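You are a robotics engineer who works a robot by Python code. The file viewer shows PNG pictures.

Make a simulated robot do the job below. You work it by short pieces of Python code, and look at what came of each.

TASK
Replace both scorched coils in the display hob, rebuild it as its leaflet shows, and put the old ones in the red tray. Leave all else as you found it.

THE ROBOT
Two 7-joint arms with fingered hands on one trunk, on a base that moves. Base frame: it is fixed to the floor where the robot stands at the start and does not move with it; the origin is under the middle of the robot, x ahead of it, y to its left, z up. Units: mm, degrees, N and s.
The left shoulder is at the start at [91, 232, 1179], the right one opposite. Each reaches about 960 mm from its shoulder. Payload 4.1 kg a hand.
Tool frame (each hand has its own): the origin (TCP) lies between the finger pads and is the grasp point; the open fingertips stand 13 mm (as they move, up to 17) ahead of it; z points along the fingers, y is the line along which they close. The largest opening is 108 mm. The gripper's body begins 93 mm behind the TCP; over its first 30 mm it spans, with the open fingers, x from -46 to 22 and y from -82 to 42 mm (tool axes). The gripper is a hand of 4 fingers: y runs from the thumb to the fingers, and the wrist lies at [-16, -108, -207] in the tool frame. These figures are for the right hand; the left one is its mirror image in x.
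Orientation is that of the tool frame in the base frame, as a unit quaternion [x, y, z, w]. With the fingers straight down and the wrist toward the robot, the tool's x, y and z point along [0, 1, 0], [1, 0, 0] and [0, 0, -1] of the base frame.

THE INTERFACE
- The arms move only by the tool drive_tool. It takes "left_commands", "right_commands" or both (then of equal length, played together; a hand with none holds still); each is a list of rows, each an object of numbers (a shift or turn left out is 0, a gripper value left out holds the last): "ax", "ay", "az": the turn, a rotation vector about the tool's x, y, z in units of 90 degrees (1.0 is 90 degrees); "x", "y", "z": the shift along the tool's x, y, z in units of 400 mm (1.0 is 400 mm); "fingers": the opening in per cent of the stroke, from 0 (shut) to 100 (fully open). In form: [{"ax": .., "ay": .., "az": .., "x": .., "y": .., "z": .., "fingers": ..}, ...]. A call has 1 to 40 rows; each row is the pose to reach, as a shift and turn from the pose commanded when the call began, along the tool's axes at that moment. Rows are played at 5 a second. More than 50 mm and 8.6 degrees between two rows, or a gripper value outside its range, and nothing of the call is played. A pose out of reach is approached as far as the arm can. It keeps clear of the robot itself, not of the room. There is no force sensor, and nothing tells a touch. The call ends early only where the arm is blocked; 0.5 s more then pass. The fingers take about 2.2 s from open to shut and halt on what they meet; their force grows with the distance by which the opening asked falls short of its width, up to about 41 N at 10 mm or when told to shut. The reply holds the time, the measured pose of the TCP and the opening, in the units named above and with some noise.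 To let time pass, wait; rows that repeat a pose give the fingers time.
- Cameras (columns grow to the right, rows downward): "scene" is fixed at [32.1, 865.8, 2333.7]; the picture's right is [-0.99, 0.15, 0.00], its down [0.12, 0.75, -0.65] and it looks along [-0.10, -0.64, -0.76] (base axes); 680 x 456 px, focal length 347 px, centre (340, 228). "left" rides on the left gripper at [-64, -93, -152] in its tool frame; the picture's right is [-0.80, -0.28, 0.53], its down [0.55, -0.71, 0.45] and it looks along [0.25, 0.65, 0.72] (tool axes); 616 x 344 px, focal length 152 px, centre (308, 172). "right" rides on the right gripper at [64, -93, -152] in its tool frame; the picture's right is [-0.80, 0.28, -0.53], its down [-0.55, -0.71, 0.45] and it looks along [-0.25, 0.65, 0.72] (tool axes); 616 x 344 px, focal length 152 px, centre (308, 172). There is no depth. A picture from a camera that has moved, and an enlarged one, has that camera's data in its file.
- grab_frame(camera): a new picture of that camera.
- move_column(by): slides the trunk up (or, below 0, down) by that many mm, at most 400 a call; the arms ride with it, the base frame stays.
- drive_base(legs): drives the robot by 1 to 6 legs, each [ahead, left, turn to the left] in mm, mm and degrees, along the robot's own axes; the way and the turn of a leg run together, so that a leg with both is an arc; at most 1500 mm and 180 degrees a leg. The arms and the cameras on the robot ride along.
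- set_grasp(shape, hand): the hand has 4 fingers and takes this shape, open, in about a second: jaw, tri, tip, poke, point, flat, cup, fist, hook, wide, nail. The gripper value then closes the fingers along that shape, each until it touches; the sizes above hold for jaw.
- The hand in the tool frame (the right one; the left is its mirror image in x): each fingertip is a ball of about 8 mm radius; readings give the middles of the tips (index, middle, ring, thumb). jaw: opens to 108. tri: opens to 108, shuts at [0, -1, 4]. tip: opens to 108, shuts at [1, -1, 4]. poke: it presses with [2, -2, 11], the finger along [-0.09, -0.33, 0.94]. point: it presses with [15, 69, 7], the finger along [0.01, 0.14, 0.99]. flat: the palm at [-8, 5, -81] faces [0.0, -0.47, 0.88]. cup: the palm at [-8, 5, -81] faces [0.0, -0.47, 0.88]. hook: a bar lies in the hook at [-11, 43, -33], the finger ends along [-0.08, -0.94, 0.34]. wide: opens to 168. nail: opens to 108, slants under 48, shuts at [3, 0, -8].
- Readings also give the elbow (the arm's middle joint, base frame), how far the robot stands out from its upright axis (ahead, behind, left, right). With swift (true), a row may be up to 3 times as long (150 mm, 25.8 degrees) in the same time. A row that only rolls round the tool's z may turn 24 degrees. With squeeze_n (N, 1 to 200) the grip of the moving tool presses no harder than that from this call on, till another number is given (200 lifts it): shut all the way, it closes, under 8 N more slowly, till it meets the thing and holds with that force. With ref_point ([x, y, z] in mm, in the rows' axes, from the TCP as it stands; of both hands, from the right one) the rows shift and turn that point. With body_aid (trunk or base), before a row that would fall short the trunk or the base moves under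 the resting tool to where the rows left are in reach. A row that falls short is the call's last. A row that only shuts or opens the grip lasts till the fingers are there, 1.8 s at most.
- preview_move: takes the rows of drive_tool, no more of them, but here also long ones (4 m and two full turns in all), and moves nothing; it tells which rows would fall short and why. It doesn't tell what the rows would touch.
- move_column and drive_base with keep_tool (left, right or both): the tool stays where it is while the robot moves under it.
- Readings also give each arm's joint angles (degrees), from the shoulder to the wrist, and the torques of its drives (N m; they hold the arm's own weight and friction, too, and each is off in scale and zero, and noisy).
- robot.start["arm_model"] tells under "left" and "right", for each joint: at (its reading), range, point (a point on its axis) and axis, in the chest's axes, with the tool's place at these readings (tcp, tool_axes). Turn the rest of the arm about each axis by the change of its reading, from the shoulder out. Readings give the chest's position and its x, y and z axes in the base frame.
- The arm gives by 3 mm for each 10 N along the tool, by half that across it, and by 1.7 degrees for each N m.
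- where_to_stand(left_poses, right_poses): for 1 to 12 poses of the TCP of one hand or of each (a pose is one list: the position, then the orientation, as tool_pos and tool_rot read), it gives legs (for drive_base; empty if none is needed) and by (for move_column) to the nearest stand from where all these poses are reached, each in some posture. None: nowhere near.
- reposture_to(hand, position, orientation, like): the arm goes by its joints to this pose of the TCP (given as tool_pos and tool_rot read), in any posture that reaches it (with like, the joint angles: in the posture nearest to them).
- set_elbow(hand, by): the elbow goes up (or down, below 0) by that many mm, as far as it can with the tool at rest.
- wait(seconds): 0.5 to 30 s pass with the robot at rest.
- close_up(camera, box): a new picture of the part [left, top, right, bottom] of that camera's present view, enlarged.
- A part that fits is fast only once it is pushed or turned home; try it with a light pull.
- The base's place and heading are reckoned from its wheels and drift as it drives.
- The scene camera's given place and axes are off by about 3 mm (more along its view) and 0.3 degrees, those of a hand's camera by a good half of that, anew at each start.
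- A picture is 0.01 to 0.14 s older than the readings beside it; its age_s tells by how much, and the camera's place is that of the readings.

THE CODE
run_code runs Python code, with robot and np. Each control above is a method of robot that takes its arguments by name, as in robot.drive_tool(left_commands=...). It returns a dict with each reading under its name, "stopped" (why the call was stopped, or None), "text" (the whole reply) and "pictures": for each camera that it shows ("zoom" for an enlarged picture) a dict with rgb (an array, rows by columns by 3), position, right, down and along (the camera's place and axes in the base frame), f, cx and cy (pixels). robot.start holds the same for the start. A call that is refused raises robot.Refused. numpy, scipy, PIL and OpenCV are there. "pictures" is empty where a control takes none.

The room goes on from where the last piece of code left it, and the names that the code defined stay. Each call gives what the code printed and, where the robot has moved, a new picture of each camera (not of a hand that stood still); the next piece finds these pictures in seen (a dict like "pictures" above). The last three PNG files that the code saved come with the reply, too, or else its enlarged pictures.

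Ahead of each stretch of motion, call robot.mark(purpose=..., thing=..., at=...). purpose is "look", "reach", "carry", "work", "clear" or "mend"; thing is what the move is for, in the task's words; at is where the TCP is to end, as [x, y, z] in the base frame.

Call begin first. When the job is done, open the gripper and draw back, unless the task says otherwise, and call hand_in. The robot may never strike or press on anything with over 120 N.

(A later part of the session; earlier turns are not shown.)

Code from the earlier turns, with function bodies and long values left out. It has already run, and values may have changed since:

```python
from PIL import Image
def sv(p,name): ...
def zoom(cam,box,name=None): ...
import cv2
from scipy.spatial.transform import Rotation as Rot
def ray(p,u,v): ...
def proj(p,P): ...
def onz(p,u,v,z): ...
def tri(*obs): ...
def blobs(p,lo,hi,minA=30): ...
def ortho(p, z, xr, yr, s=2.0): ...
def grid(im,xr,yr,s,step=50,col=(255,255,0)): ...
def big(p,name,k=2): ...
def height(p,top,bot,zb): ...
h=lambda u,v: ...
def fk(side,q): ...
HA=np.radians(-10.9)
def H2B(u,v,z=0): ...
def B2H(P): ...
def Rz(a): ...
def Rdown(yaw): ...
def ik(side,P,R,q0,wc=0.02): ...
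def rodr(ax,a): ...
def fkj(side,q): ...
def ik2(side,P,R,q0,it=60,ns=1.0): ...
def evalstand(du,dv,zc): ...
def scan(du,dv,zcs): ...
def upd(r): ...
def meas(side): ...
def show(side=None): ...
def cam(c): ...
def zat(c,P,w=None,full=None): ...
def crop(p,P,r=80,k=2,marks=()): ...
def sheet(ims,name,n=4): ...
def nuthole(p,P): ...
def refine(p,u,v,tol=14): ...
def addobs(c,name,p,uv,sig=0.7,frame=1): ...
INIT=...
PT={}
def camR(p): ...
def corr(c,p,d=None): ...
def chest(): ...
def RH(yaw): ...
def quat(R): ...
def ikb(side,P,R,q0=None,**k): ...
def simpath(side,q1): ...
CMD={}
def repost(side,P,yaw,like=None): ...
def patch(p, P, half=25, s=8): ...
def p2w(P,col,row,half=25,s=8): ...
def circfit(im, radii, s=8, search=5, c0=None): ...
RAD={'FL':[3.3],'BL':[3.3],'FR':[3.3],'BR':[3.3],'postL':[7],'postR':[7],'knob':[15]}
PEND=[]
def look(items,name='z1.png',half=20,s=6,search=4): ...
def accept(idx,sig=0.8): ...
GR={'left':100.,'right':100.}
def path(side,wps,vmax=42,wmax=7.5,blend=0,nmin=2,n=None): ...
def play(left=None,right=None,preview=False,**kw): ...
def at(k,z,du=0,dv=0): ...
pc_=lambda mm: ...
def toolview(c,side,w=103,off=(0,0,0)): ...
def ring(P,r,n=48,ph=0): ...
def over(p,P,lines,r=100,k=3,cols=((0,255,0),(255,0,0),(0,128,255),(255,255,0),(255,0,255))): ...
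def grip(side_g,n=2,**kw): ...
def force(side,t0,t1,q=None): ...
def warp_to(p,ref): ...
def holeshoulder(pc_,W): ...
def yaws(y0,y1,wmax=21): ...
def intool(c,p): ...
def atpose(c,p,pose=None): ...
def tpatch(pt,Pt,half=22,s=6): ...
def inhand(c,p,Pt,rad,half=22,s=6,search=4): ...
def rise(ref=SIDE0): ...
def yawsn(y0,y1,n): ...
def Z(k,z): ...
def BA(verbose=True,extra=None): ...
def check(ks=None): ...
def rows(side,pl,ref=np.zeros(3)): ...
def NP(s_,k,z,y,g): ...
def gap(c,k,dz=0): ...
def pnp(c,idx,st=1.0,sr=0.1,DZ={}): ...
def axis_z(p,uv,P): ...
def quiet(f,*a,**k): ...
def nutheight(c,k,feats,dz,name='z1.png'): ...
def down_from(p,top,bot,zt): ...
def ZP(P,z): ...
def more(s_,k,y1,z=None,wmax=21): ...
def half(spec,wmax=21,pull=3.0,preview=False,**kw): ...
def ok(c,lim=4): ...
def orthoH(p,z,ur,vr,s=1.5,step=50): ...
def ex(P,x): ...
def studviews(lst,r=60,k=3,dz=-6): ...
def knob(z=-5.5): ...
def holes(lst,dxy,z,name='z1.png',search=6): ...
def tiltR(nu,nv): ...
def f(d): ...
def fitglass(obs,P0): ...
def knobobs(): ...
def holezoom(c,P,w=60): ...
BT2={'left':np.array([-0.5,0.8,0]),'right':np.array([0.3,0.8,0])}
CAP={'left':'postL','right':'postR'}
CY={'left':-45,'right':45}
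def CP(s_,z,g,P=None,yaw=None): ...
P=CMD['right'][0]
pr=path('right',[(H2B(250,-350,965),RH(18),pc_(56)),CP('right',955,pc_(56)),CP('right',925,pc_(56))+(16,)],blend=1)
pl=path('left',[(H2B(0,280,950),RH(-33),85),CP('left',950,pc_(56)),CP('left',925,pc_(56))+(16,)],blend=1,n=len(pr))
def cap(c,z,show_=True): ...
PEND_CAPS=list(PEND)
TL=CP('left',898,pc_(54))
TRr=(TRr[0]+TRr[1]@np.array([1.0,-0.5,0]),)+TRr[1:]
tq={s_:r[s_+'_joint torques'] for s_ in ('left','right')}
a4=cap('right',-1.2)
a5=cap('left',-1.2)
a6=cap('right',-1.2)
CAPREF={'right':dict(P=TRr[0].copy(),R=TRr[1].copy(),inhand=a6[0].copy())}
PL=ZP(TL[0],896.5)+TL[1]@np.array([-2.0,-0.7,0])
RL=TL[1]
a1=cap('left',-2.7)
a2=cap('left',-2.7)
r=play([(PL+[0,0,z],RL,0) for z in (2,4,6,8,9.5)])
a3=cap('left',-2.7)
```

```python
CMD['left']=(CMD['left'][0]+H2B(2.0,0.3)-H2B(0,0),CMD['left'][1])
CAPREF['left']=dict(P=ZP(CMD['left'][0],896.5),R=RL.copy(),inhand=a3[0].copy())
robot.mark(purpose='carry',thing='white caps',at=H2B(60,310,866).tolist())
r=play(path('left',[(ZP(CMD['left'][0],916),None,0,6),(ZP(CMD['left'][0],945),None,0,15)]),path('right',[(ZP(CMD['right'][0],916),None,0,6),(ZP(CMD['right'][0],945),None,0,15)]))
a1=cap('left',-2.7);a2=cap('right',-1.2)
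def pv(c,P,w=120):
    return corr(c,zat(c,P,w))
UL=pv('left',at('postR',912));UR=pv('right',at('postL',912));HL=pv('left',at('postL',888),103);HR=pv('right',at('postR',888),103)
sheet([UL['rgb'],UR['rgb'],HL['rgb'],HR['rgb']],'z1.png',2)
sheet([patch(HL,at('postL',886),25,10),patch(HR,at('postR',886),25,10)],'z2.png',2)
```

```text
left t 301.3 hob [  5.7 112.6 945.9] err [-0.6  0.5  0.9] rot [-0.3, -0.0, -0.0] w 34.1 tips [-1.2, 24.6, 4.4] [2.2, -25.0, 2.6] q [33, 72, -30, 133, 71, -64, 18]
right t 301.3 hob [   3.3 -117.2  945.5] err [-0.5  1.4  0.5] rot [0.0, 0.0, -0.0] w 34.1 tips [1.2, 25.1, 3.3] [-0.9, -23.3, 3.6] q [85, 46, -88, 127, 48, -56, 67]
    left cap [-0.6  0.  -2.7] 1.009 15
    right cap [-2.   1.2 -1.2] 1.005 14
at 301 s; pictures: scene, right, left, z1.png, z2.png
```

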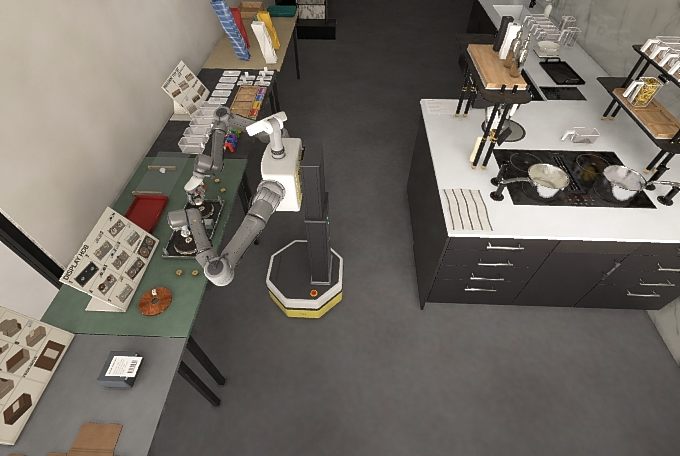

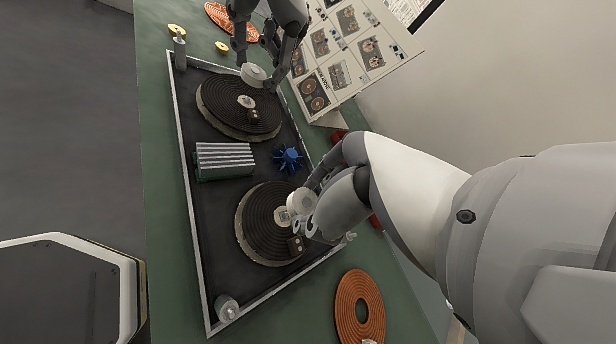

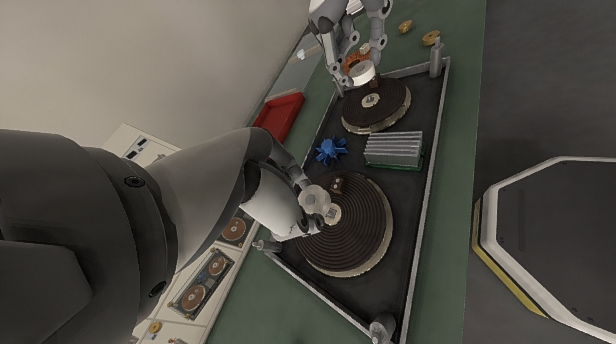

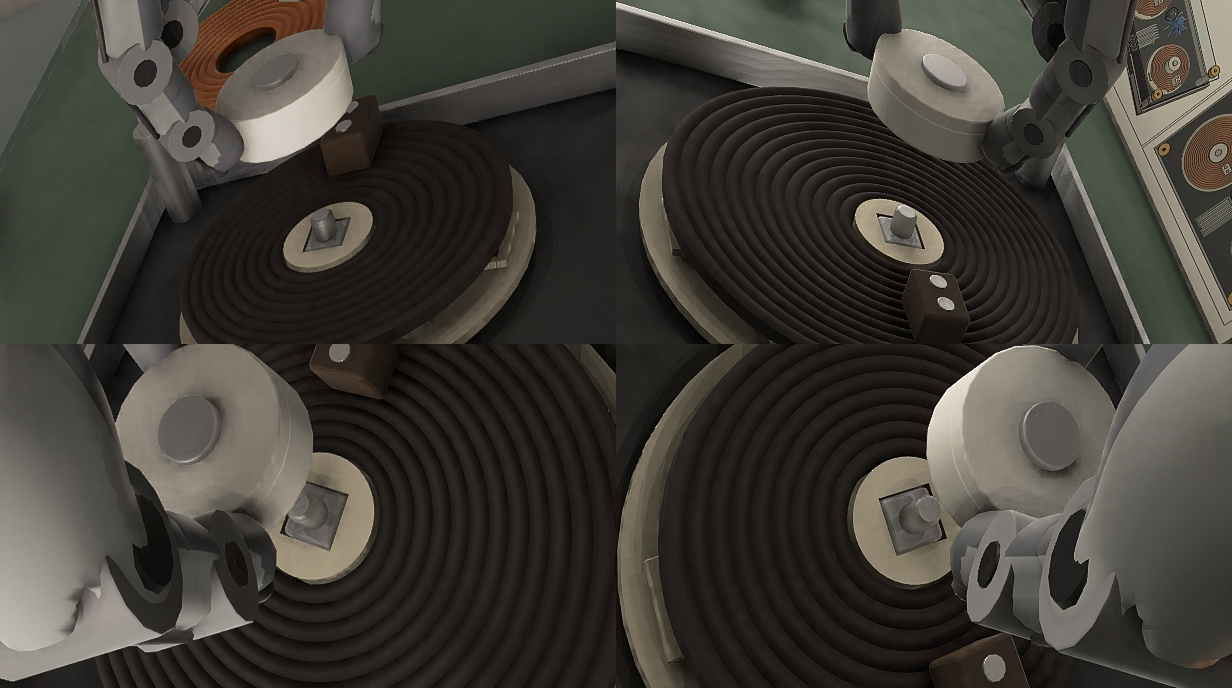

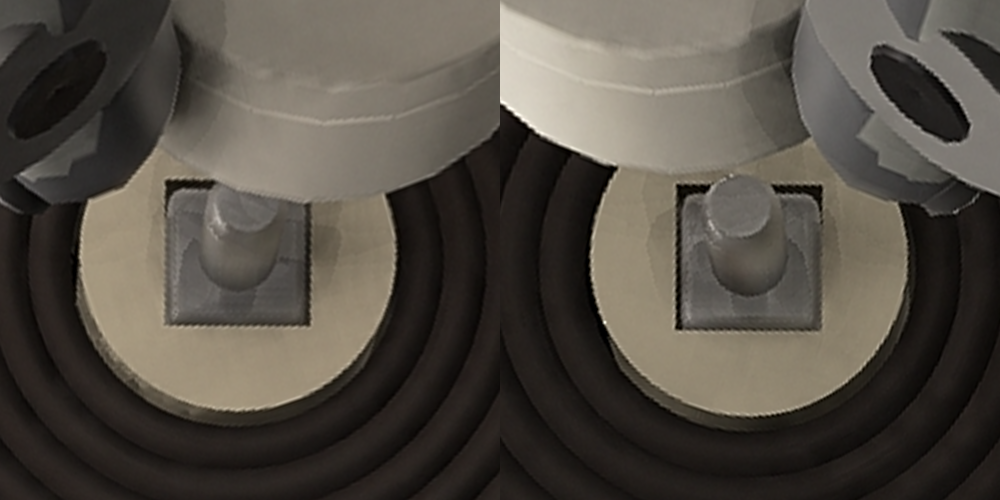

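```python
for s_,k in (('L','postL'),('R','postR')):
    PT['pin'+s_]=at(k,894.5);INIT['pin'+s_]=PT['pin'+s_].copy();RAD['pin'+s_]=[3.0]
    PT['hub'+s_]=at(k,886);INIT['hub'+s_]=PT['hub'+s_].copy();RAD['hub'+s_]=[15.8]
look([('right','pinR'),('right','pinL'),('right','hubR'),('right','hubL'),('right','sFR'),('right','sFL'),('right','oL1'),('right','oR1'),('right','oR2'),('left','pinR'),('left','pinL'),('left','hubR'),('left','hubL'),('left','sFL'),('left','oL1'),('left','oL2')],'z2.png',half=20,s=6,search=3)
CPARK={'left':H2B(65,312),'right':H2B(180,-90)}
pl=path('left',[(ZP(CPARK['left'],942),None,0),(ZP(CPARK['left'],874),None,0,30),(ZP(CPARK['left'],865),None,0,4)],blend=0.6)
pr=path('right',[(ZP(CPARK['right'],940),None,0),(ZP(CPARK['right'],874),None,0,30),(ZP(CPARK['right'],864),None,0,4)],blend=0.6,n=len(pl))
play(pl,pr,preview=True)
r=play(pl,pr)
a1=cap('left',-2.7);a2=cap('right',-1.2)
robot.mark(purpose='clear',thing='white caps',at=ZP(CPARK['left'],910).tolist())
r=grip({'left':pc_(56),'right':pc_(56)})
a3=cap('left',-2);a4=cap('right',-1.2)
for s_,a_ in (('left',a3),('right',a4)): CAPREF[s_].update(park=CMD[s_][0].copy(),parkhand=a_[0].copy())
sheet([a1[1],a2[1],a3[1],a4[1]],'z1.png')
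```

```text
0 right pinR [   5.  -117.7  894.5] d [-0.3  0.5  0. ] scale 1.042 q 8.4
1 right pinL [  6.1 110.9 894.5] d [-0.3 -0.9  0. ] scale 1.009 q 15.3
2 right hubR [   4.5 -118.1  886. ] d [-0.7  0.1  0. ] scale 1.007 q 13.2
3 right hubL [  5.6 109.6 886. ] d [-0.8 -2.1  0. ] scale 1.006 q 22.9
4 right sFR [ -86.9 -184.4  919.8] d [0.3 0.4 0. ] scale 0.988 q 11.4
5 right sFL [-84.8 199.4 919.8] d [0.  0.2 0. ] scale 0.980 q 18.2
6 right oL1 [  6.7  73.5 898.7] d [0.4 0.7 0. ] scale 0.997 q 21.7
7 right oR1 [   5.5 -156.9  898.8] d [0.6 0.3 0. ] scale 1.001 q 17.9
8 right oR2 [   5.4 -166.9  898.8] d [0.5 0.3 0. ] scale 1.003 q 18.5
9 left pinR [   5.7 -115.6  894.5] d [0.5 2.6 0. ] scale 1.023 q 9.4
10 left pinL [  3.7 110.1 894.5] d [-2.8 -1.6  0. ] scale 1.127 q 7.0
11 left hubR [   5.1 -114.3  886. ] d [-0.1  3.8  0. ] scale 1.004 q 15.9
12 left hubL [  6.2 113.  886. ] d [-0.2  1.2  0. ] scale 1.005 q 12.1
13 left sFL [-84.2 200.1 919.8] d [0.7 0.9 0. ] scale 0.992 q 15.9
14 left oL1 [  7.3  73.8 898.7] d [1. 1. 0.] scale 1.004 q 16.7
15 left oL2 [  7.2  63.8 898.7] d [1. 1. 0.] scale 1.006 q 16.8
every row is in reach
left fingertips at the last pose, as now bent (base frame): [[766.0, -229.0, 861.0], [760.0, -202.0, 929.0], [775.0, -190.0, 936.0], [741.0, -187.0, 862.0]]
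right fingertips at the last pose, as now bent (base frame): [[811.0, -610.0, 860.0], [795.0, -635.0, 928.0], [803.0, -650.0, 935.0], [772.0, -639.0, 861.0]]
left t 304.0 hob [ 63.9 313.1 865.3] err [-1.1  1.1  0.3] rot [0.1, 0.1, -0.0] w 34.2 tips [-0.4, 24.2, 3.2] [2.2, -25.0, 2.6] q [24, 76, -25, 102, 92, -56, -24]
right t 304.0 hob [179.7 -89.4 863.6] err [-0.3  0.6 -0.4] rot [-0.1, 0.0, -0.0] w 34.0 tips [1.2, 25.1, 3.3] [-0.9, -23.3, 3.6] q [83, 31, -92, 86, 64, -38, 41]
    left cap [-0.3  0.3 -2.7] 1.019 15
    right cap [-1.8  1.1 -1.2] 1.005 16
left t 305.6 hob [ 64.1 313.  865. ] err [-0.9  1.   0. ] rot [0.1, 0.1, -0.0] w 56.9 tips [0.5, 35.6, 3.5] [3.1, -36.3, 3.5] q [24, 76, -25, 102, 92, -56, -24]
right t 305.6 hob [179.7 -89.4 863.8] err [-0.3  0.6 -0.2] rot [-0.1, 0.0, -0.0] w 58.5 tips [0.2, 35.5, 3.7] [-2.6, -36.1, 4.4] q [83, 31, -92, 86, 64, -38, 42]
    left cap [-0.1 -0.4 -2. ] 1.007 18
    right cap [-1.6  0.3 -1.2] 0.996 20
at 306 s; pictures: scene, right, left, z2.png, z1.png
```

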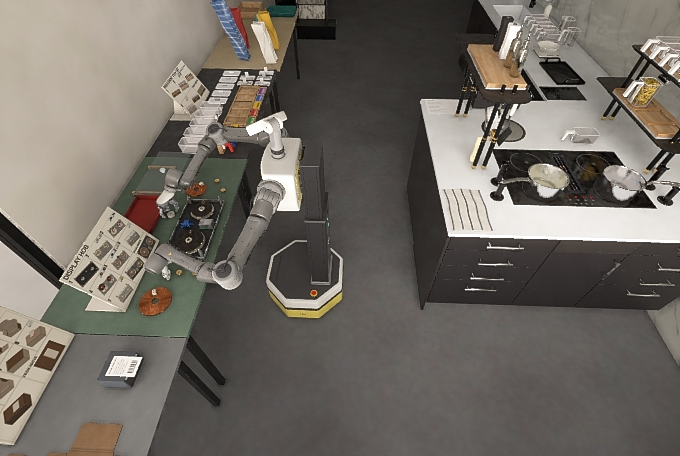

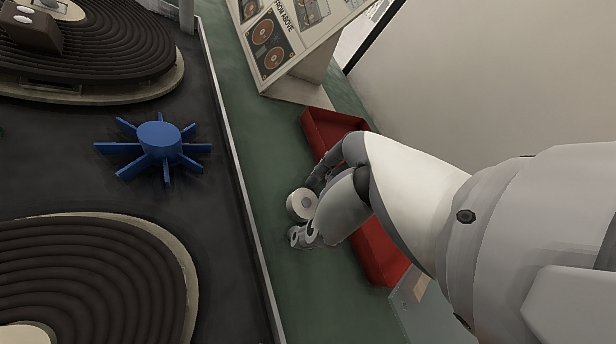

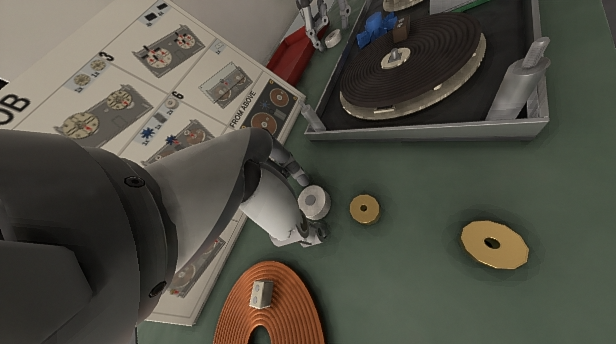

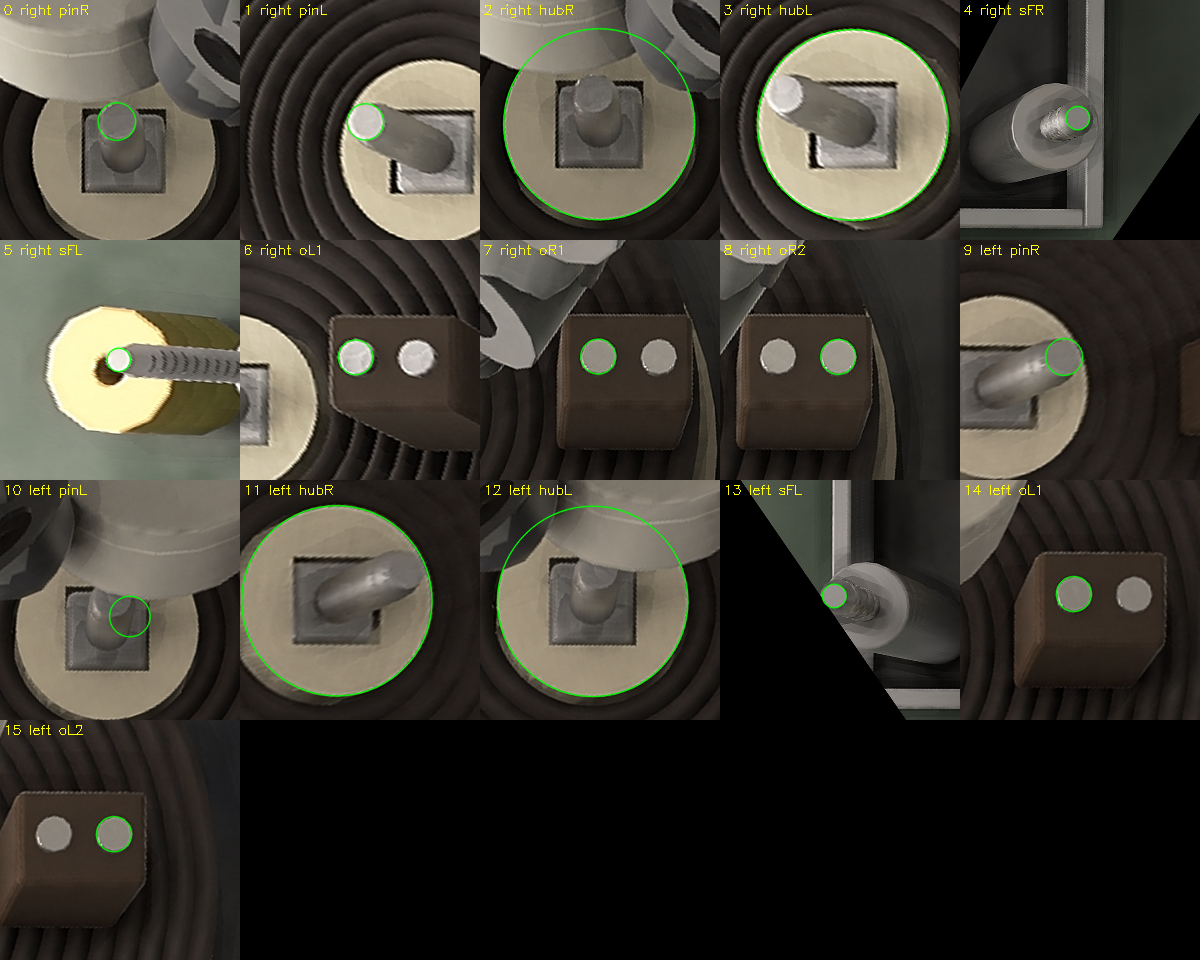

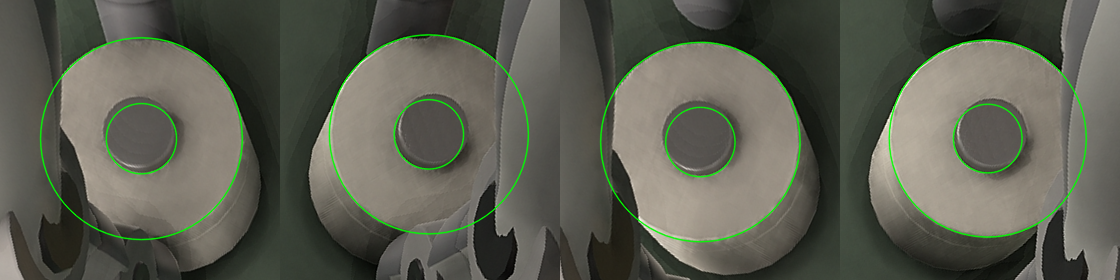

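```python
accept([i for i in range(16) if i!=10],0.8)
ex0=ex
def ex(P,x):
    r=ex0(P,x)
    for s_ in 'LR':
        r+=list((P['pin'+s_]-P['post'+s_])[:2]/.2)+list((P['hub'+s_]-P['pin'+s_])[:2]/.3)
    return r+[(P['pinL'][2]-P['pinR'][2])/.15,(P['hubL'][2]-P['hubR'][2])/.15]
s=BA(extra=ex)
PT['tL']=(PT['oL1']+PT['oL2'])/2;PT['tR']=(PT['oR1']+PT['oR2'])/2
BT3={'left':np.array([-0.5,0.5,0]),'right':np.array([0.5,0.5,0])}
def TP(s_,P,z,yaw,g):
    R=RH(yaw);return (ZP(P,z)-R@BT3[s_],R,g)
robot.mark(purpose='reach',thing='large scorched coil',at=at('tL',896).tolist())
P=CMD['right'][0]
pr=path('right',[(ZP(P,885),None,pc_(56),14),(ZP(P,945),RH(52),pc_(52)),TP('right',PT['tL'],945,86,pc_(38)),TP('right',PT['tL'],918,89.7,pc_(36))+(16,)],blend=0.8)
P=CMD['left'][0]
pl=path('left',[(ZP(P,885),None,pc_(56),14),(ZP(P,925),None,pc_(56))])
play(pl,pr,preview=True)
r=play(pl,pr)
def term(c,z,guess=(0,0),ang=0):
    """screws of the terminal block in the tool frame"""
    cam(c);p=zat(c,meas(c)[0]+meas(c)[1]@np.array([guess[0],guess[1],z]),103);pt=intool(c,p);s=6;half=22
    im=tpatch(pt,np.array([guess[0],guess[1],z]),half,s);out=[]
    for sg in (1,-1):
        ce,sc_,q=circfit(im,[2.9],s,4,c0=(half*s,half*s-sg*5*s));out.append(np.array([guess[0]-(ce[0]/s-half),guess[1]-(ce[1]/s-half),z]))
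    for W_ in out: cv2.circle(im,(int((half-(W_[0]-guess[0]))*s*16-8),int((half-(W_[1]-guess[1]))*s*16-8)),int(2.9*s*16),(0,255,0),1,cv2.LINE_AA,4)
    d=out[0]-out[1];print('   ',c,'terminal',(out[0]+out[1])/2,'len %.2f ang %.1f'%(np.linalg.norm(d),np.degrees(np.arctan2(d[0],d[1]))));return (out[0]+out[1])/2,im
a1=term('right',918-897.7);cam('left')
sheet([a1[1],toolview('right','right',150),toolview('left','right',100)],'z1.png',3)
```

```text
cal [-0.94, 1.98, -1.02, -0.03, -0.01, -0.13, 1.08, 0.28, 1.16, 0.02, 0.03, 0.04] +- [0.82, 0.73, 1.0, 0.07, 0.08, 0.06, 0.79, 0.71, 0.98, 0.06, 0.06, 0.06] cost 21.1 104
BL [ 98.9 197.9 923.8]; BR [  96.8 -185.9  923.8]; FL [-84.8 199.2 923.9]; FR [ -87.2 -184.7  923.9]; hubL [  6.6 111.7 883.8]; hubR [   5.3 -118.2  883.8]; knob [  5.7   7.  931.8]; nL1 [ 77.8 426.4 874.4]; nL2 [ 81.4 417.  874.3]; nS1 [  81.3 -339.3  874.4]; nS2 [  76.1 -347.7  874.3]; oL1 [  6.4  72.8 898.9]; oL2 [  6.3  62.7 898.9]; oR1 [   5.  -157.2  899. ]; oR2 [   4.9 -167.3  899. ]; pinL [  6.6 111.7 893.4]; pinR [   5.2 -118.1  893.4]; postL [  6.5 111.7 900.9]; postR [   5.2 -118.2  900.8]; r1a [ 475.  -248.8  870.2]; r1b [ 475.3 -262.8  869.3]; r1c [ 291.2 -248.8  871.8]; r1d [ 291.8 -262.1  872. ]; sBL [ 98.9 197.9 919.8]; sBR [  96.8 -185.9  919.7]; sFL [-84.8 199.2 919.8]; sFR [ -87.2 -184.7  919.8]
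view dev [1.65, 1.18, 0.91, 0.05, 0.05, 0.06]
every row is in reach
left fingertips at the last pose, as now bent (base frame): [[774.0, -237.0, 921.0], [759.0, -201.0, 977.0], [772.0, -187.0, 985.0], [736.0, -177.0, 922.0]]
right fingertips at the last pose, as now bent (base frame): [[658.0, -403.0, 914.0], [660.0, -444.0, 969.0], [676.0, -451.0, 978.0], [647.0, -474.0, 915.0]]
left t 308.4 hob [ 63.8 310.5 923.3] err [-1.2 -1.5 -1.7] rot [0.1, 0.1, -0.0] w 57.0 tips [0.5, 35.6, 3.5] [3.1, -36.3, 3.5] q [27, 80, -22, 104, 96, -60, -21]
right t 308.4 hob [  7.9  67.5 917.8] err [ 1.1  0.3 -0.2] rot [-0.1, -0.0, -0.2] w 37.2 tips [0.0, 26.2, 3.6] [-1.6, -26.0, 3.6] q [92, 20, -86, 95, 90, -40, 2]
    right terminal [-0.1  0.4 20.3] len 10.05 ang -0.2
at 308 s; pictures: scene, right, left, z1.png
```

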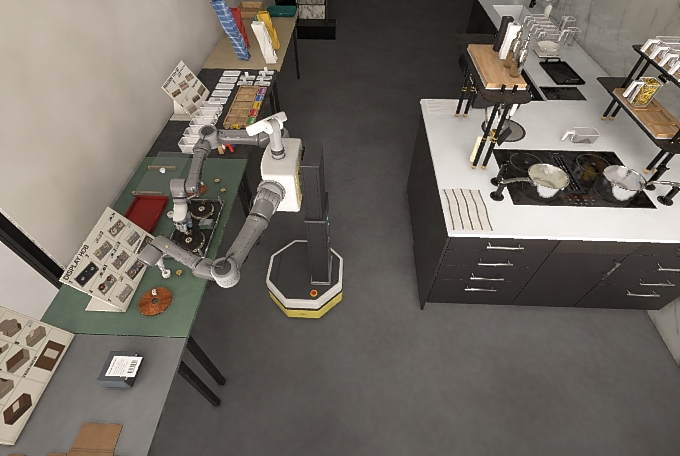

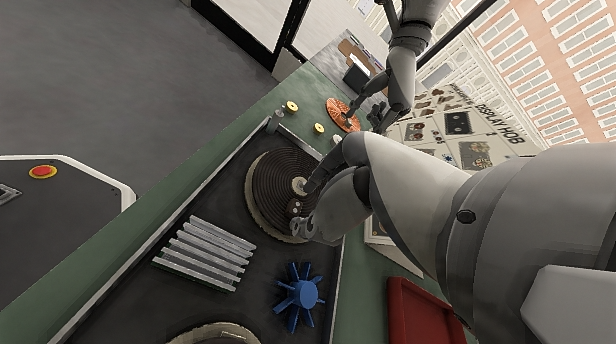

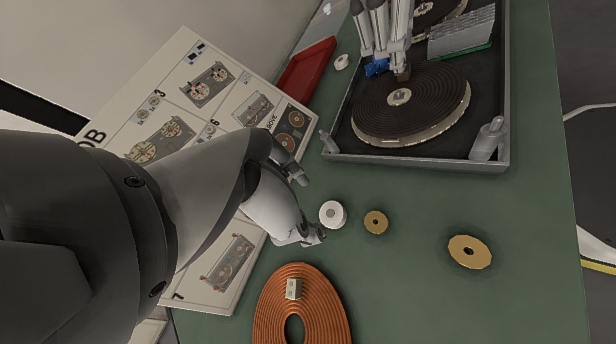

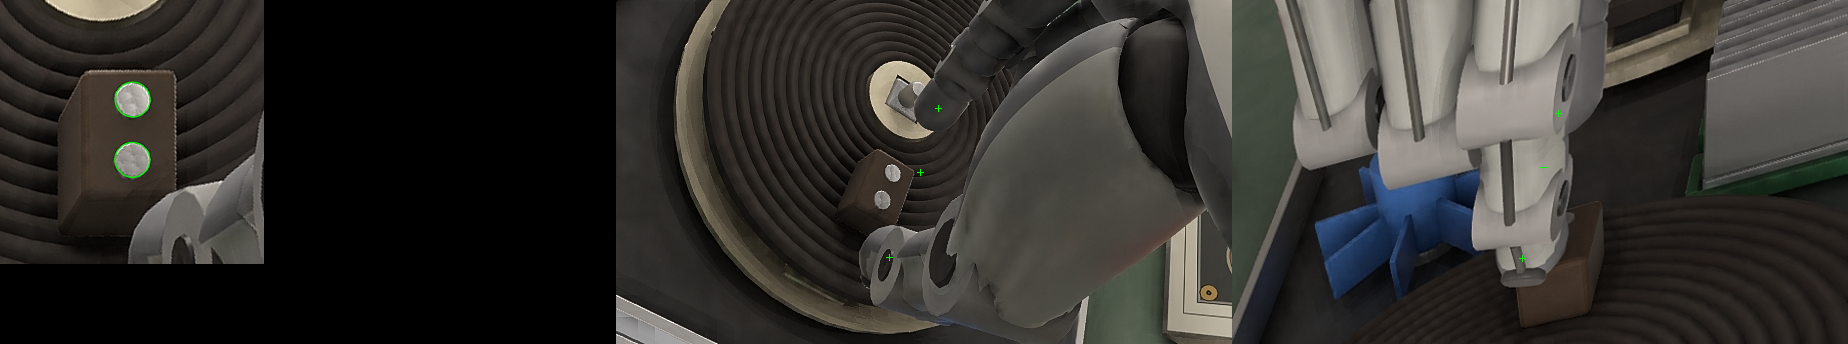

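```python
T=TP('right',PT['tL'],895.5,89.7,pc_(34))
r=play(right=path('right',[T+(9,)]));tq['right']=r['right_joint torques']
a1=term('right',-2.2)
r=play(right=[(T[0],T[1],0)]*2,squeeze_n=28)
a2=term('right',-2.2)
robot.mark(purpose='carry',thing='large scorched coil',at=H2B(285,-36,873).tolist())
r=play(right=[(T[0]+[0,0,z],T[1],0) for z in (2,4,6,8)])
print(force('right',tq['right'],r['right_joint torques'])[0])
a3=term('right',-2.2);cam('left')
sheet([a1[1],a2[1],a3[1]],'z1.png',3)
sheet([toolview('right','right',200),toolview('left','right',180,(0,30,10))],'z2.png',2)
```

```text
right t 309.6 hob [  7.4  66.2 896.2] err [ 0.6 -1.   0.7] rot [-0.1, -0.0, -0.2] w 36.0 tips [-0.5, 24.0, 3.9] [-1.6, -26.0, 3.6] q [90, 20, -87, 95, 88, -39, 3]
    right terminal [-0.2 -0.3 -2.2] len 10.00 ang 0.1
right t 311.5 hob [  8.   66.  896.5] err [ 1.1 -1.2  1. ] rot [-0.1, -0.0, -0.2] w 14.9 tips [1.0, 15.6, 3.1] [0.2, -15.4, 3.1] q [90, 20, -87, 95, 87, -39, 3]
    right terminal [ 0.2  0.2 -2.2] len 9.89 ang -0.0
right t 312.8 hob [  8.   66.6 903. ] err [ 1.2 -0.6 -0.5] rot [-0.5, -0.0, -0.1] w 14.7 tips [0.5, 18.0, 3.7] [0.2, -15.4, 3.1] q [90, 20, -86, 95, 88, -40, 3]
[ 0.7 -0.7  4.7]
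    right terminal [-0.1  0.6 -2.2] len 9.61 ang 0.6
at 313 s; pictures: scene, right, z1.png, z2.png
```

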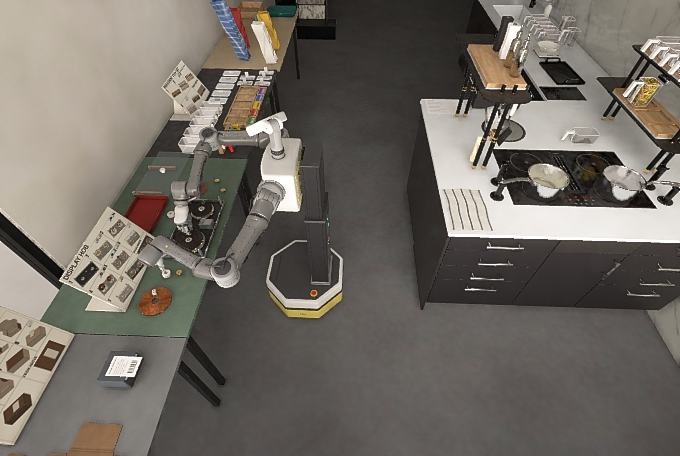

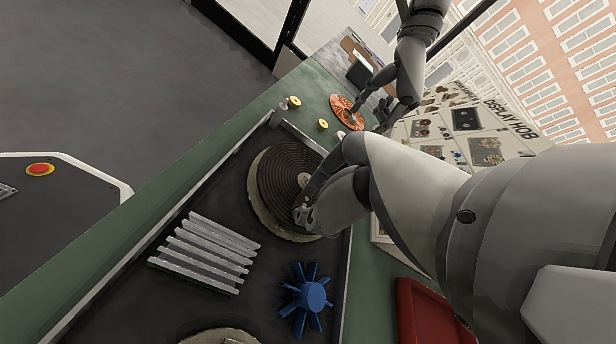

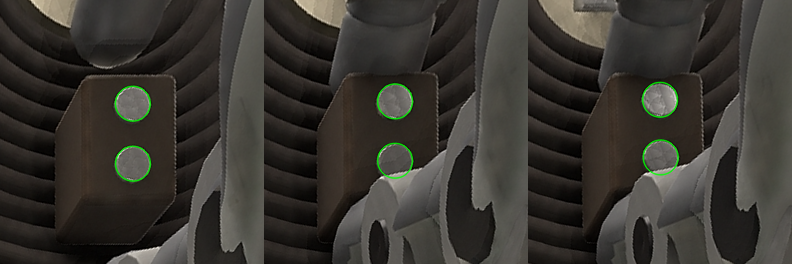

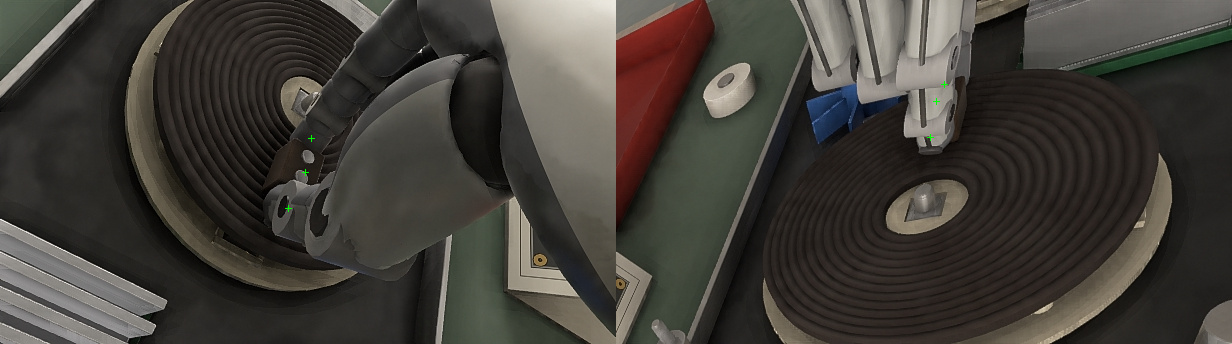

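```python
r=play(right=[(T[0]+[0,0,z],T[1],0) for z in (11,14,17,20)])
print(force('right',tq['right'],r['right_joint torques'])[0],np.array(r['right_joint torques'])-tq['right'])
a3=term('right',-2.2);cam('left');cam('scene')
sheet([toolview('right','right',200),toolview('left','right',180,(0,30,10)),a3[1],zat('scene',H2B(0,100,890),113)['rgb']],'z2.png',2)
```

```text
right t 314.1 hob [  7.9  66.6 912.3] err [ 1.  -0.7 -3.2] rot [-0.6, 0.1, -0.1] w 14.7 tips [0.2, 17.3, 5.4] [-0.2, -13.7, 1.7] q [91, 20, -86, 95, 89, -40, 2]
[ 0.1 -0.9  7.4] [ 2.9  1.6  3.6 -0.4 -0.3  0.6  0. ]
    right terminal [ 0.1  0.9 -2.2] len 9.38 ang 0.9
at 314 s; pictures: scene, right, z2.png
```

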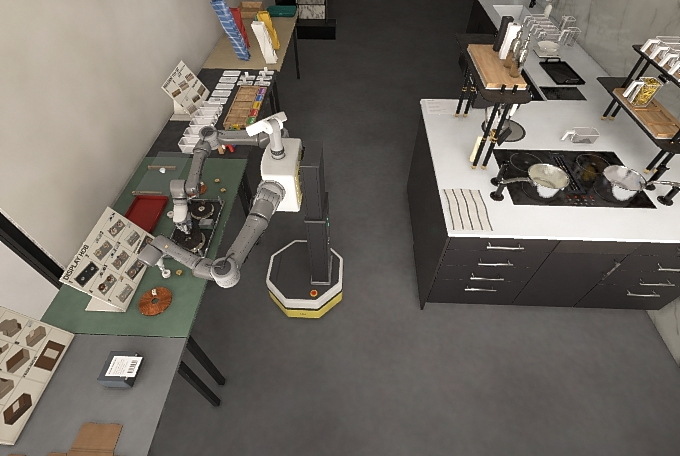

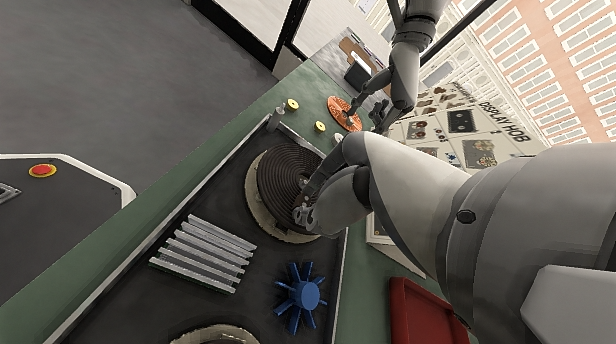

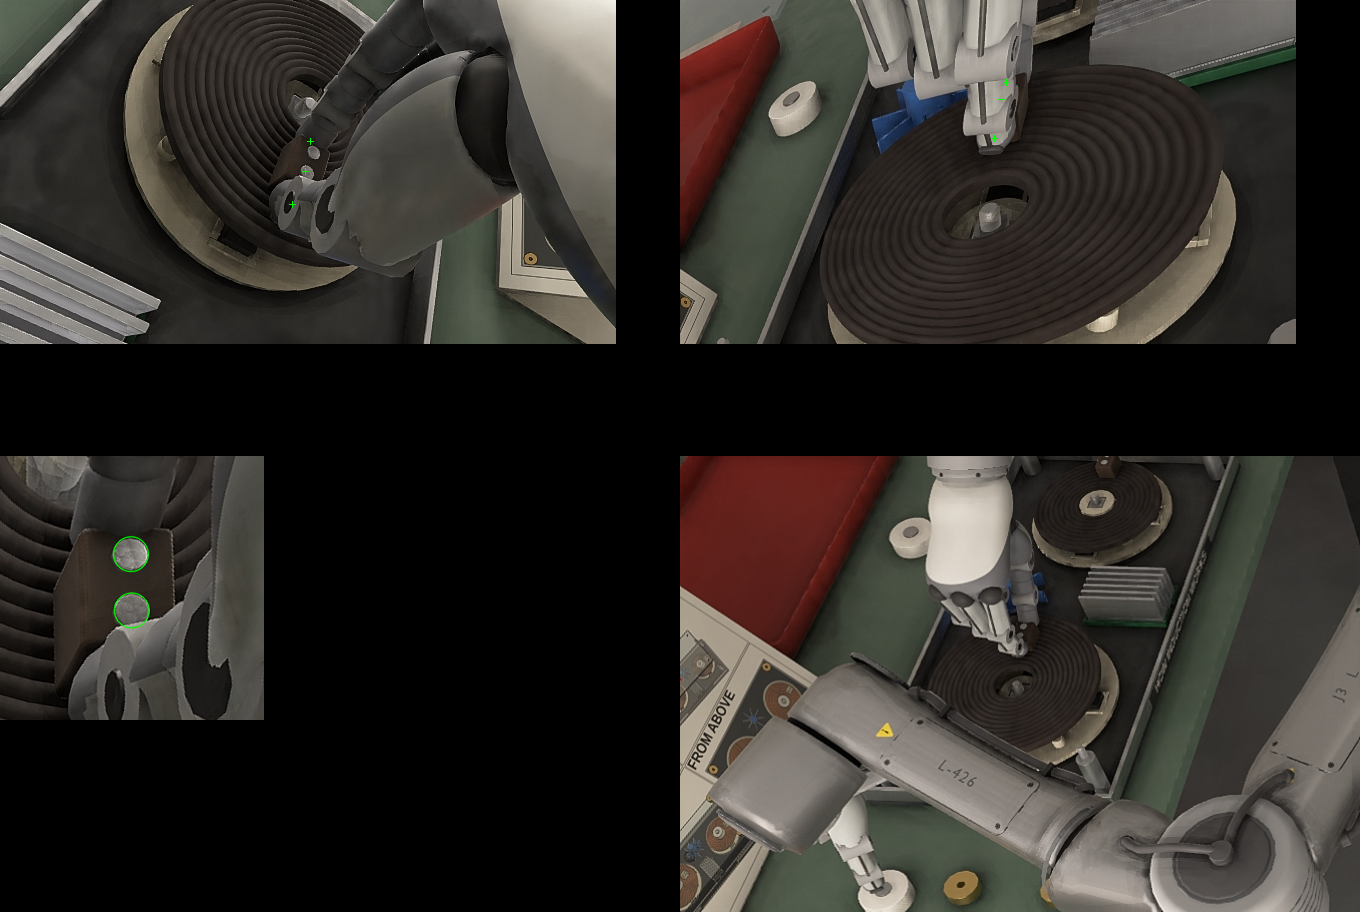

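```python
def Rx(a): return Rot.from_euler('x',a,degrees=True).as_matrix()
RC=T[1]@Rx(5.5);print('index direction z',(RC@[0,1,0])[2])
if (RC@[0,1,0])[2]<0: RC=T[1]@Rx(-5.5);SG=-1
else: SG=1
r=play(right=path('right',[(T[0]+[0,0,30],RC,0,8),(T[0]+[0,0,52],RC,0,14)]),squeeze_n=34)
a3=term('right',-2.2);cam('left');cam('scene')
def coilfit(items,P0,rad,n0=(0,0)):
    """fit circle(s) of a disc in 3D to edge gradients of several pictures"""
    from scipy.optimize import minimize
    G=[]
    for p in items:
        g=cv2.GaussianBlur(p['rgb'].astype(np.float32),(0,0),1.2);G.append((p,cv2.Sobel(g,-1,1,0),cv2.Sobel(g,-1,0,1)))
    th=np.linspace(0,2*np.pi,180,endpoint=False)
    def pts(x,r):
        n=Rz(np.degrees(HA))@np.array([x[3]/57.3,x[4]/57.3,1]);n/=np.linalg.norm(n);a_=np.cross([0,1,0],n);a_/=np.linalg.norm(a_);b_=np.cross(n,a_)
        return x[:3]+r*(np.outer(np.cos(th),a_)+np.outer(np.sin(th),b_))
    def sc(x):
        t=0
        for p,gx,gy in G:
            for r in rad:
                uv=proj(p,pts(x,r));tg=np.roll(uv,-1,0)-np.roll(uv,1,0);tg/=np.linalg.norm(tg,axis=1)[:,None]
                X=(uv[:,0]-.5).astype(np.float32)[None];Y=(uv[:,1]-.5).astype(np.float32)[None]
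                v=np.linalg.norm(cv2.remap(gx,X,Y,1)[0]*tg[:,1:]-cv2.remap(gy,X,Y,1)[0]*tg[:,:1],axis=1);t+=np.sqrt(v).mean()
        return -t
    rng=np.random.default_rng(0);best=[]
    for i in range(400):
        x=np.r_[P0,n0]+rng.normal(size=5)*[2.5,2.5,2.5,2,2];best.append((sc(x),x))
    best.sort(key=lambda b:b[0]);res=[minimize(sc,b[1],method='Nelder-Mead',options=dict(initial_simplex=b[1]+np.vstack([np.zeros(5),np.eye(5)]),maxfev=500)) for b in best[:6]]
    r=min(res,key=lambda r:r.fun);x=r.x;ims=[]
    for p,_,_ in G:
        im=p['rgb'].copy()
        for rr in rad: cv2.polylines(im,[np.round((proj(p,pts(x,rr))-.5)*16).astype(np.int32)],True,(0,255,0),1,cv2.LINE_AA,4)
        ims.append(im)
    print('   coil',B2H(x[:3]),'normal lean (u,v)',x[3:].round(1),'q',round(-r.fun,1));return x,ims
C0=meas('right')[0]+H2B(0,44)-H2B(0,0)+[0,0,-12.5]
pics=[pv('right',C0,230),pv('left',C0,190)]
x,ims=coilfit(pics,C0,[16.5,75])
sheet(ims+[a3[1],zat('scene',H2B(0,100,890),113)['rgb']],'z2.png',2)
```

```text
index direction z -0.09584575252022398
right t 315.4 hob [  7.7  69.2 948.4] err [0.8 2.  0.9] rot [0.0, -0.1, -0.1] w 15.0 tips [1.2, 18.1, 5.4] [-0.1, -13.3, 2.1] q [91, 24, -83, 98, 90, -37, 3]
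    right terminal [ 0.4  2.6 -2.2] len 9.10 ang 1.8
   coil [  8.7 113.8 933. ] normal lean (u,v) [-1.2  0.7] q 26.6
at 315 s; pictures: scene, right, z2.png
```

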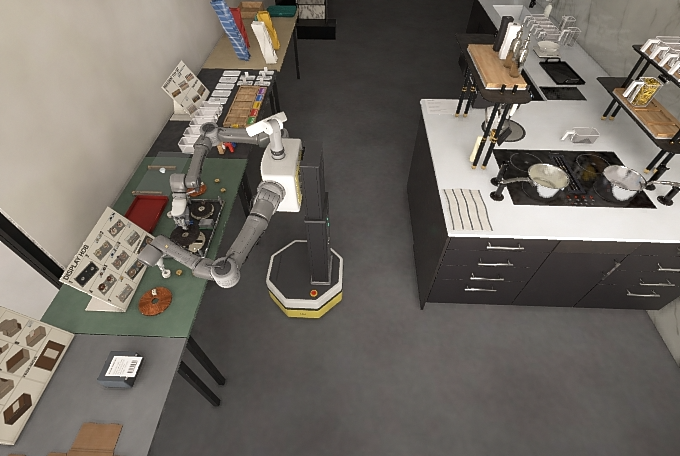

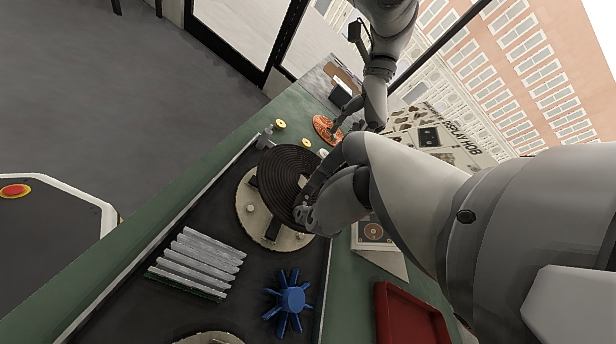

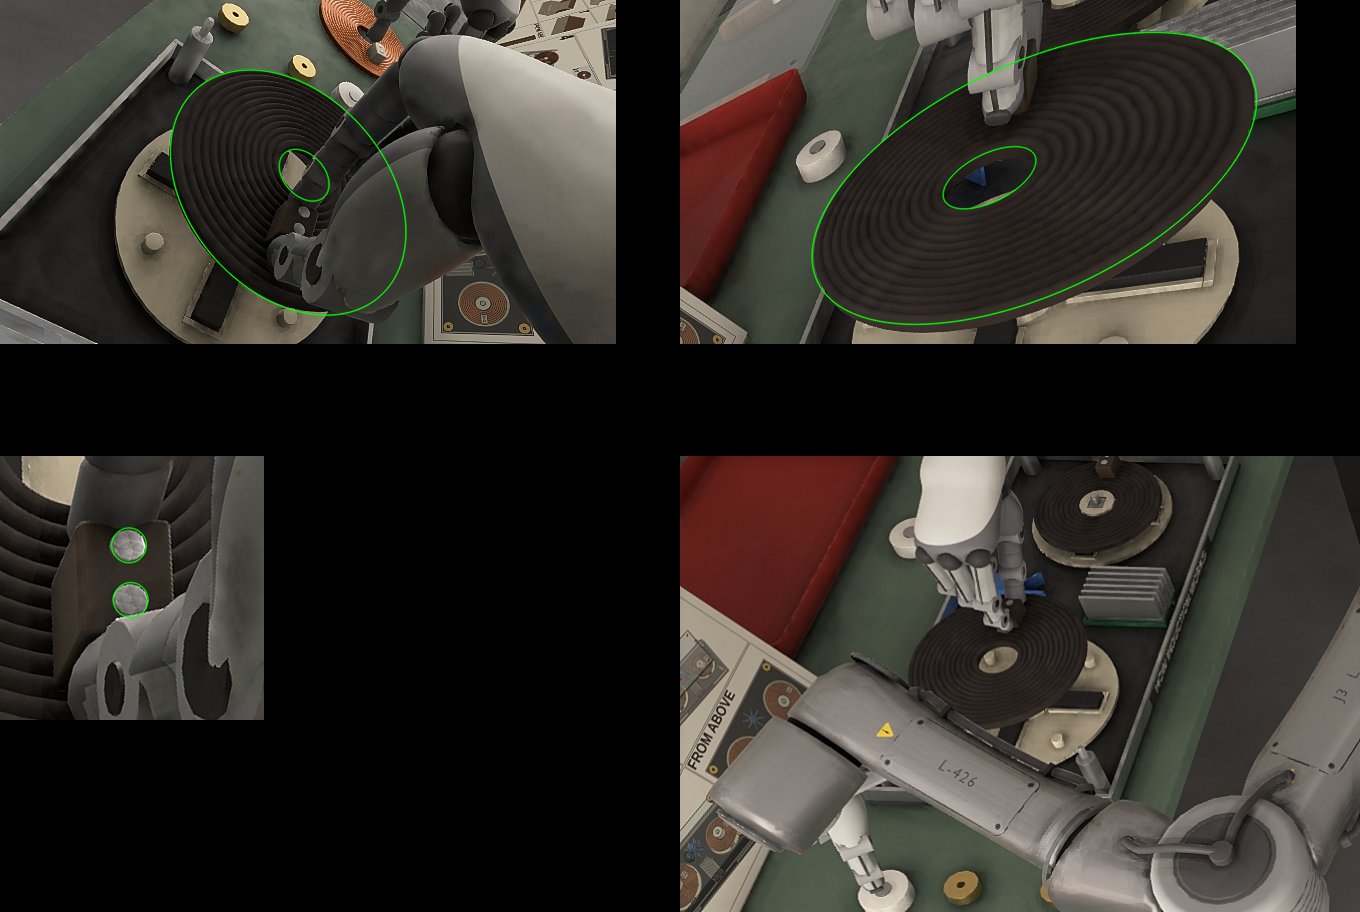

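```python
def CT(cu,cv,z,yaw,tilt,g=0,rad=45):
    R=RH(yaw)@Rx(-tilt);d=H2B(np.cos(np.radians(yaw)),np.sin(np.radians(yaw)))-H2B(0,0)
    return (H2B(cu,cv,z)-rad*d,R,g)
pr=path('right',[CT(125,-5,950,62,6),CT(300,-22,942,26,6),CT(328,-22,925,22,6),CT(328,-22,888,22,6)+(14,)],vmax=30,blend=1.0,wmax=6.5)
print(len(pr));play(right=pr,preview=True)
r=play(right=pr);tq['right']=r['right_joint torques']
a3=term('right',-2.2,(0,2));cam('scene');cam('left')
C0=H2B(328,-22,873.5)
pics=[pv('right',C0,260),pv('scene',C0,113)]
x,ims=coilfit(pics,C0,[16.5,75])
sheet(ims+[a3[1]],'z2.png',2)
Image.fromarray(orthoH(pics[1],876,(200,470),(-240,110),2.5)).save('z1.png')
```

```text
16
every row is in reach
right fingertips at the last pose, as now bent (base frame): [[923.0, -590.0, 885.0], [897.0, -606.0, 951.0], [898.0, -624.0, 958.0], [893.0, -597.0, 885.0]]
right t 319.9 hob [286.7 -38.4 890.3] err [0.5 0.5 2.3] rot [0.0, 0.1, 0.1] w 15.2 tips [1.2, 18.1, 5.4] [-0.1, -13.3, 2.1] q [83, 13, -85, 56, 55, -44, 54]
    right terminal [ 0.8  2.1 -2.2] len 9.10 ang 2.5
   coil [330.2 -22.3 874.3] normal lean (u,v) [1.9 2.9] q 24.7
at 320 s; pictures: scene, right, z2.png, z1.png
```

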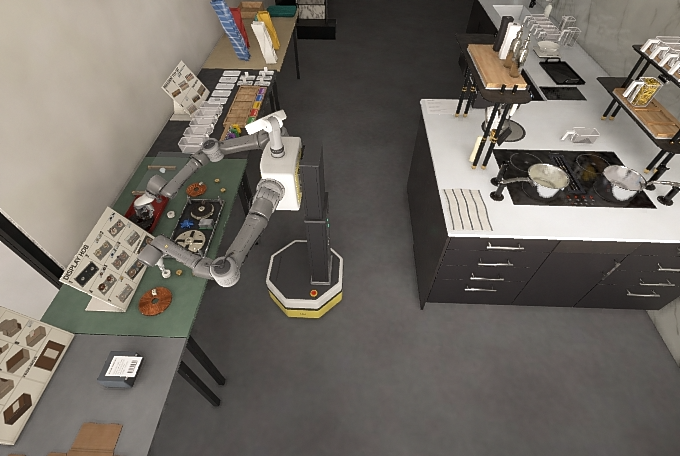

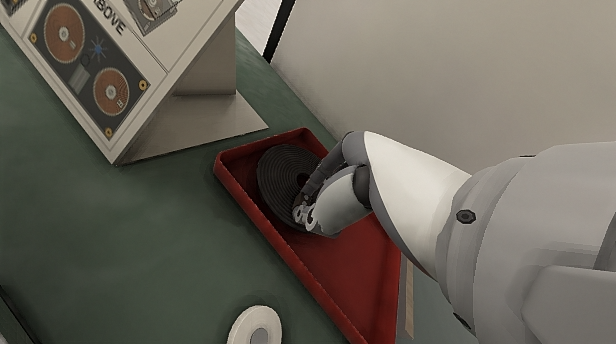

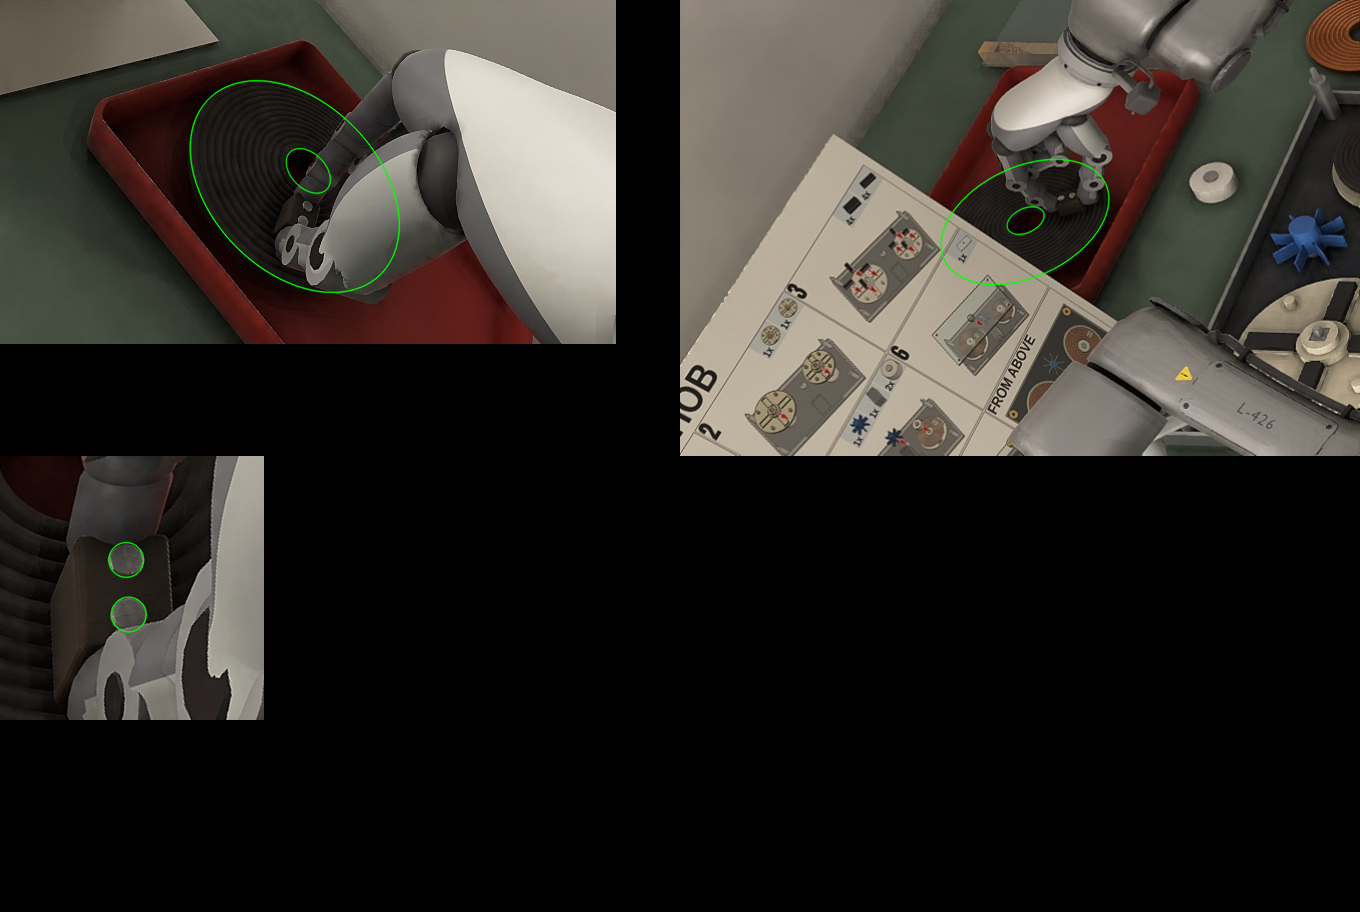

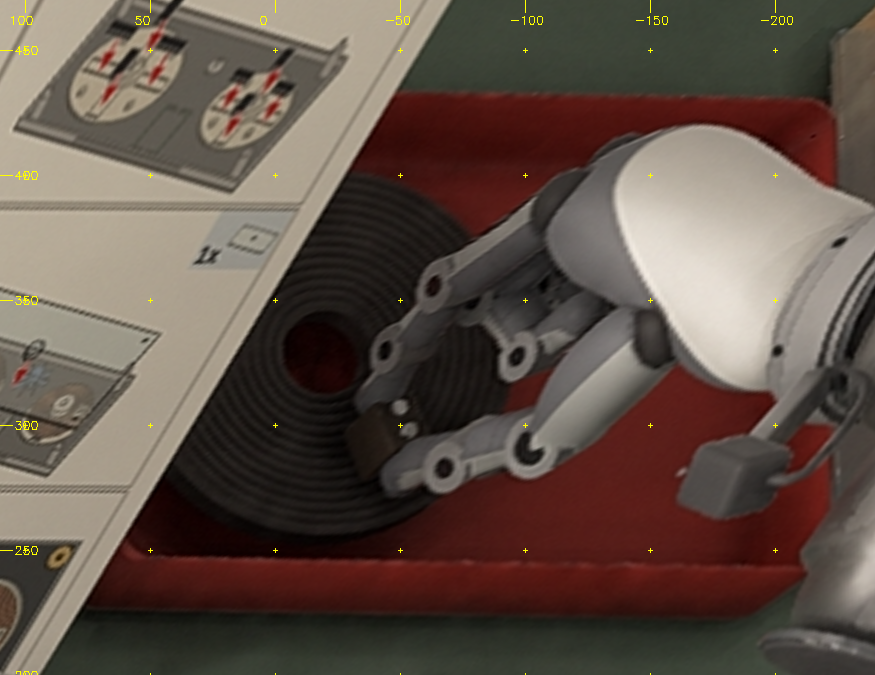

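```python
pr=[CT(327.5,-23,z,22,6) for z in (883,879,876,873.5)]
r=play(right=pr);print(force('right',tq['right'],r['right_joint torques'])[0])
a3=term('right',-2.2,(0,2))
```

```text
right t 321.1 hob [284.  -38.9 875.4] err [-1.8  1.   1.9] rot [0.1, -0.0, 0.1] w 16.2 tips [1.5, 17.3, 3.9] [-0.1, -13.3, 2.1] q [81, 13, -86, 56, 53, -43, 55]
[ 3.5  2.1 -6.8]
    right terminal [ 0.5  2.2 -2.2] len 9.26 ang 2.5
at 321 s; pictures: scene, right, 783_zoom.png
```

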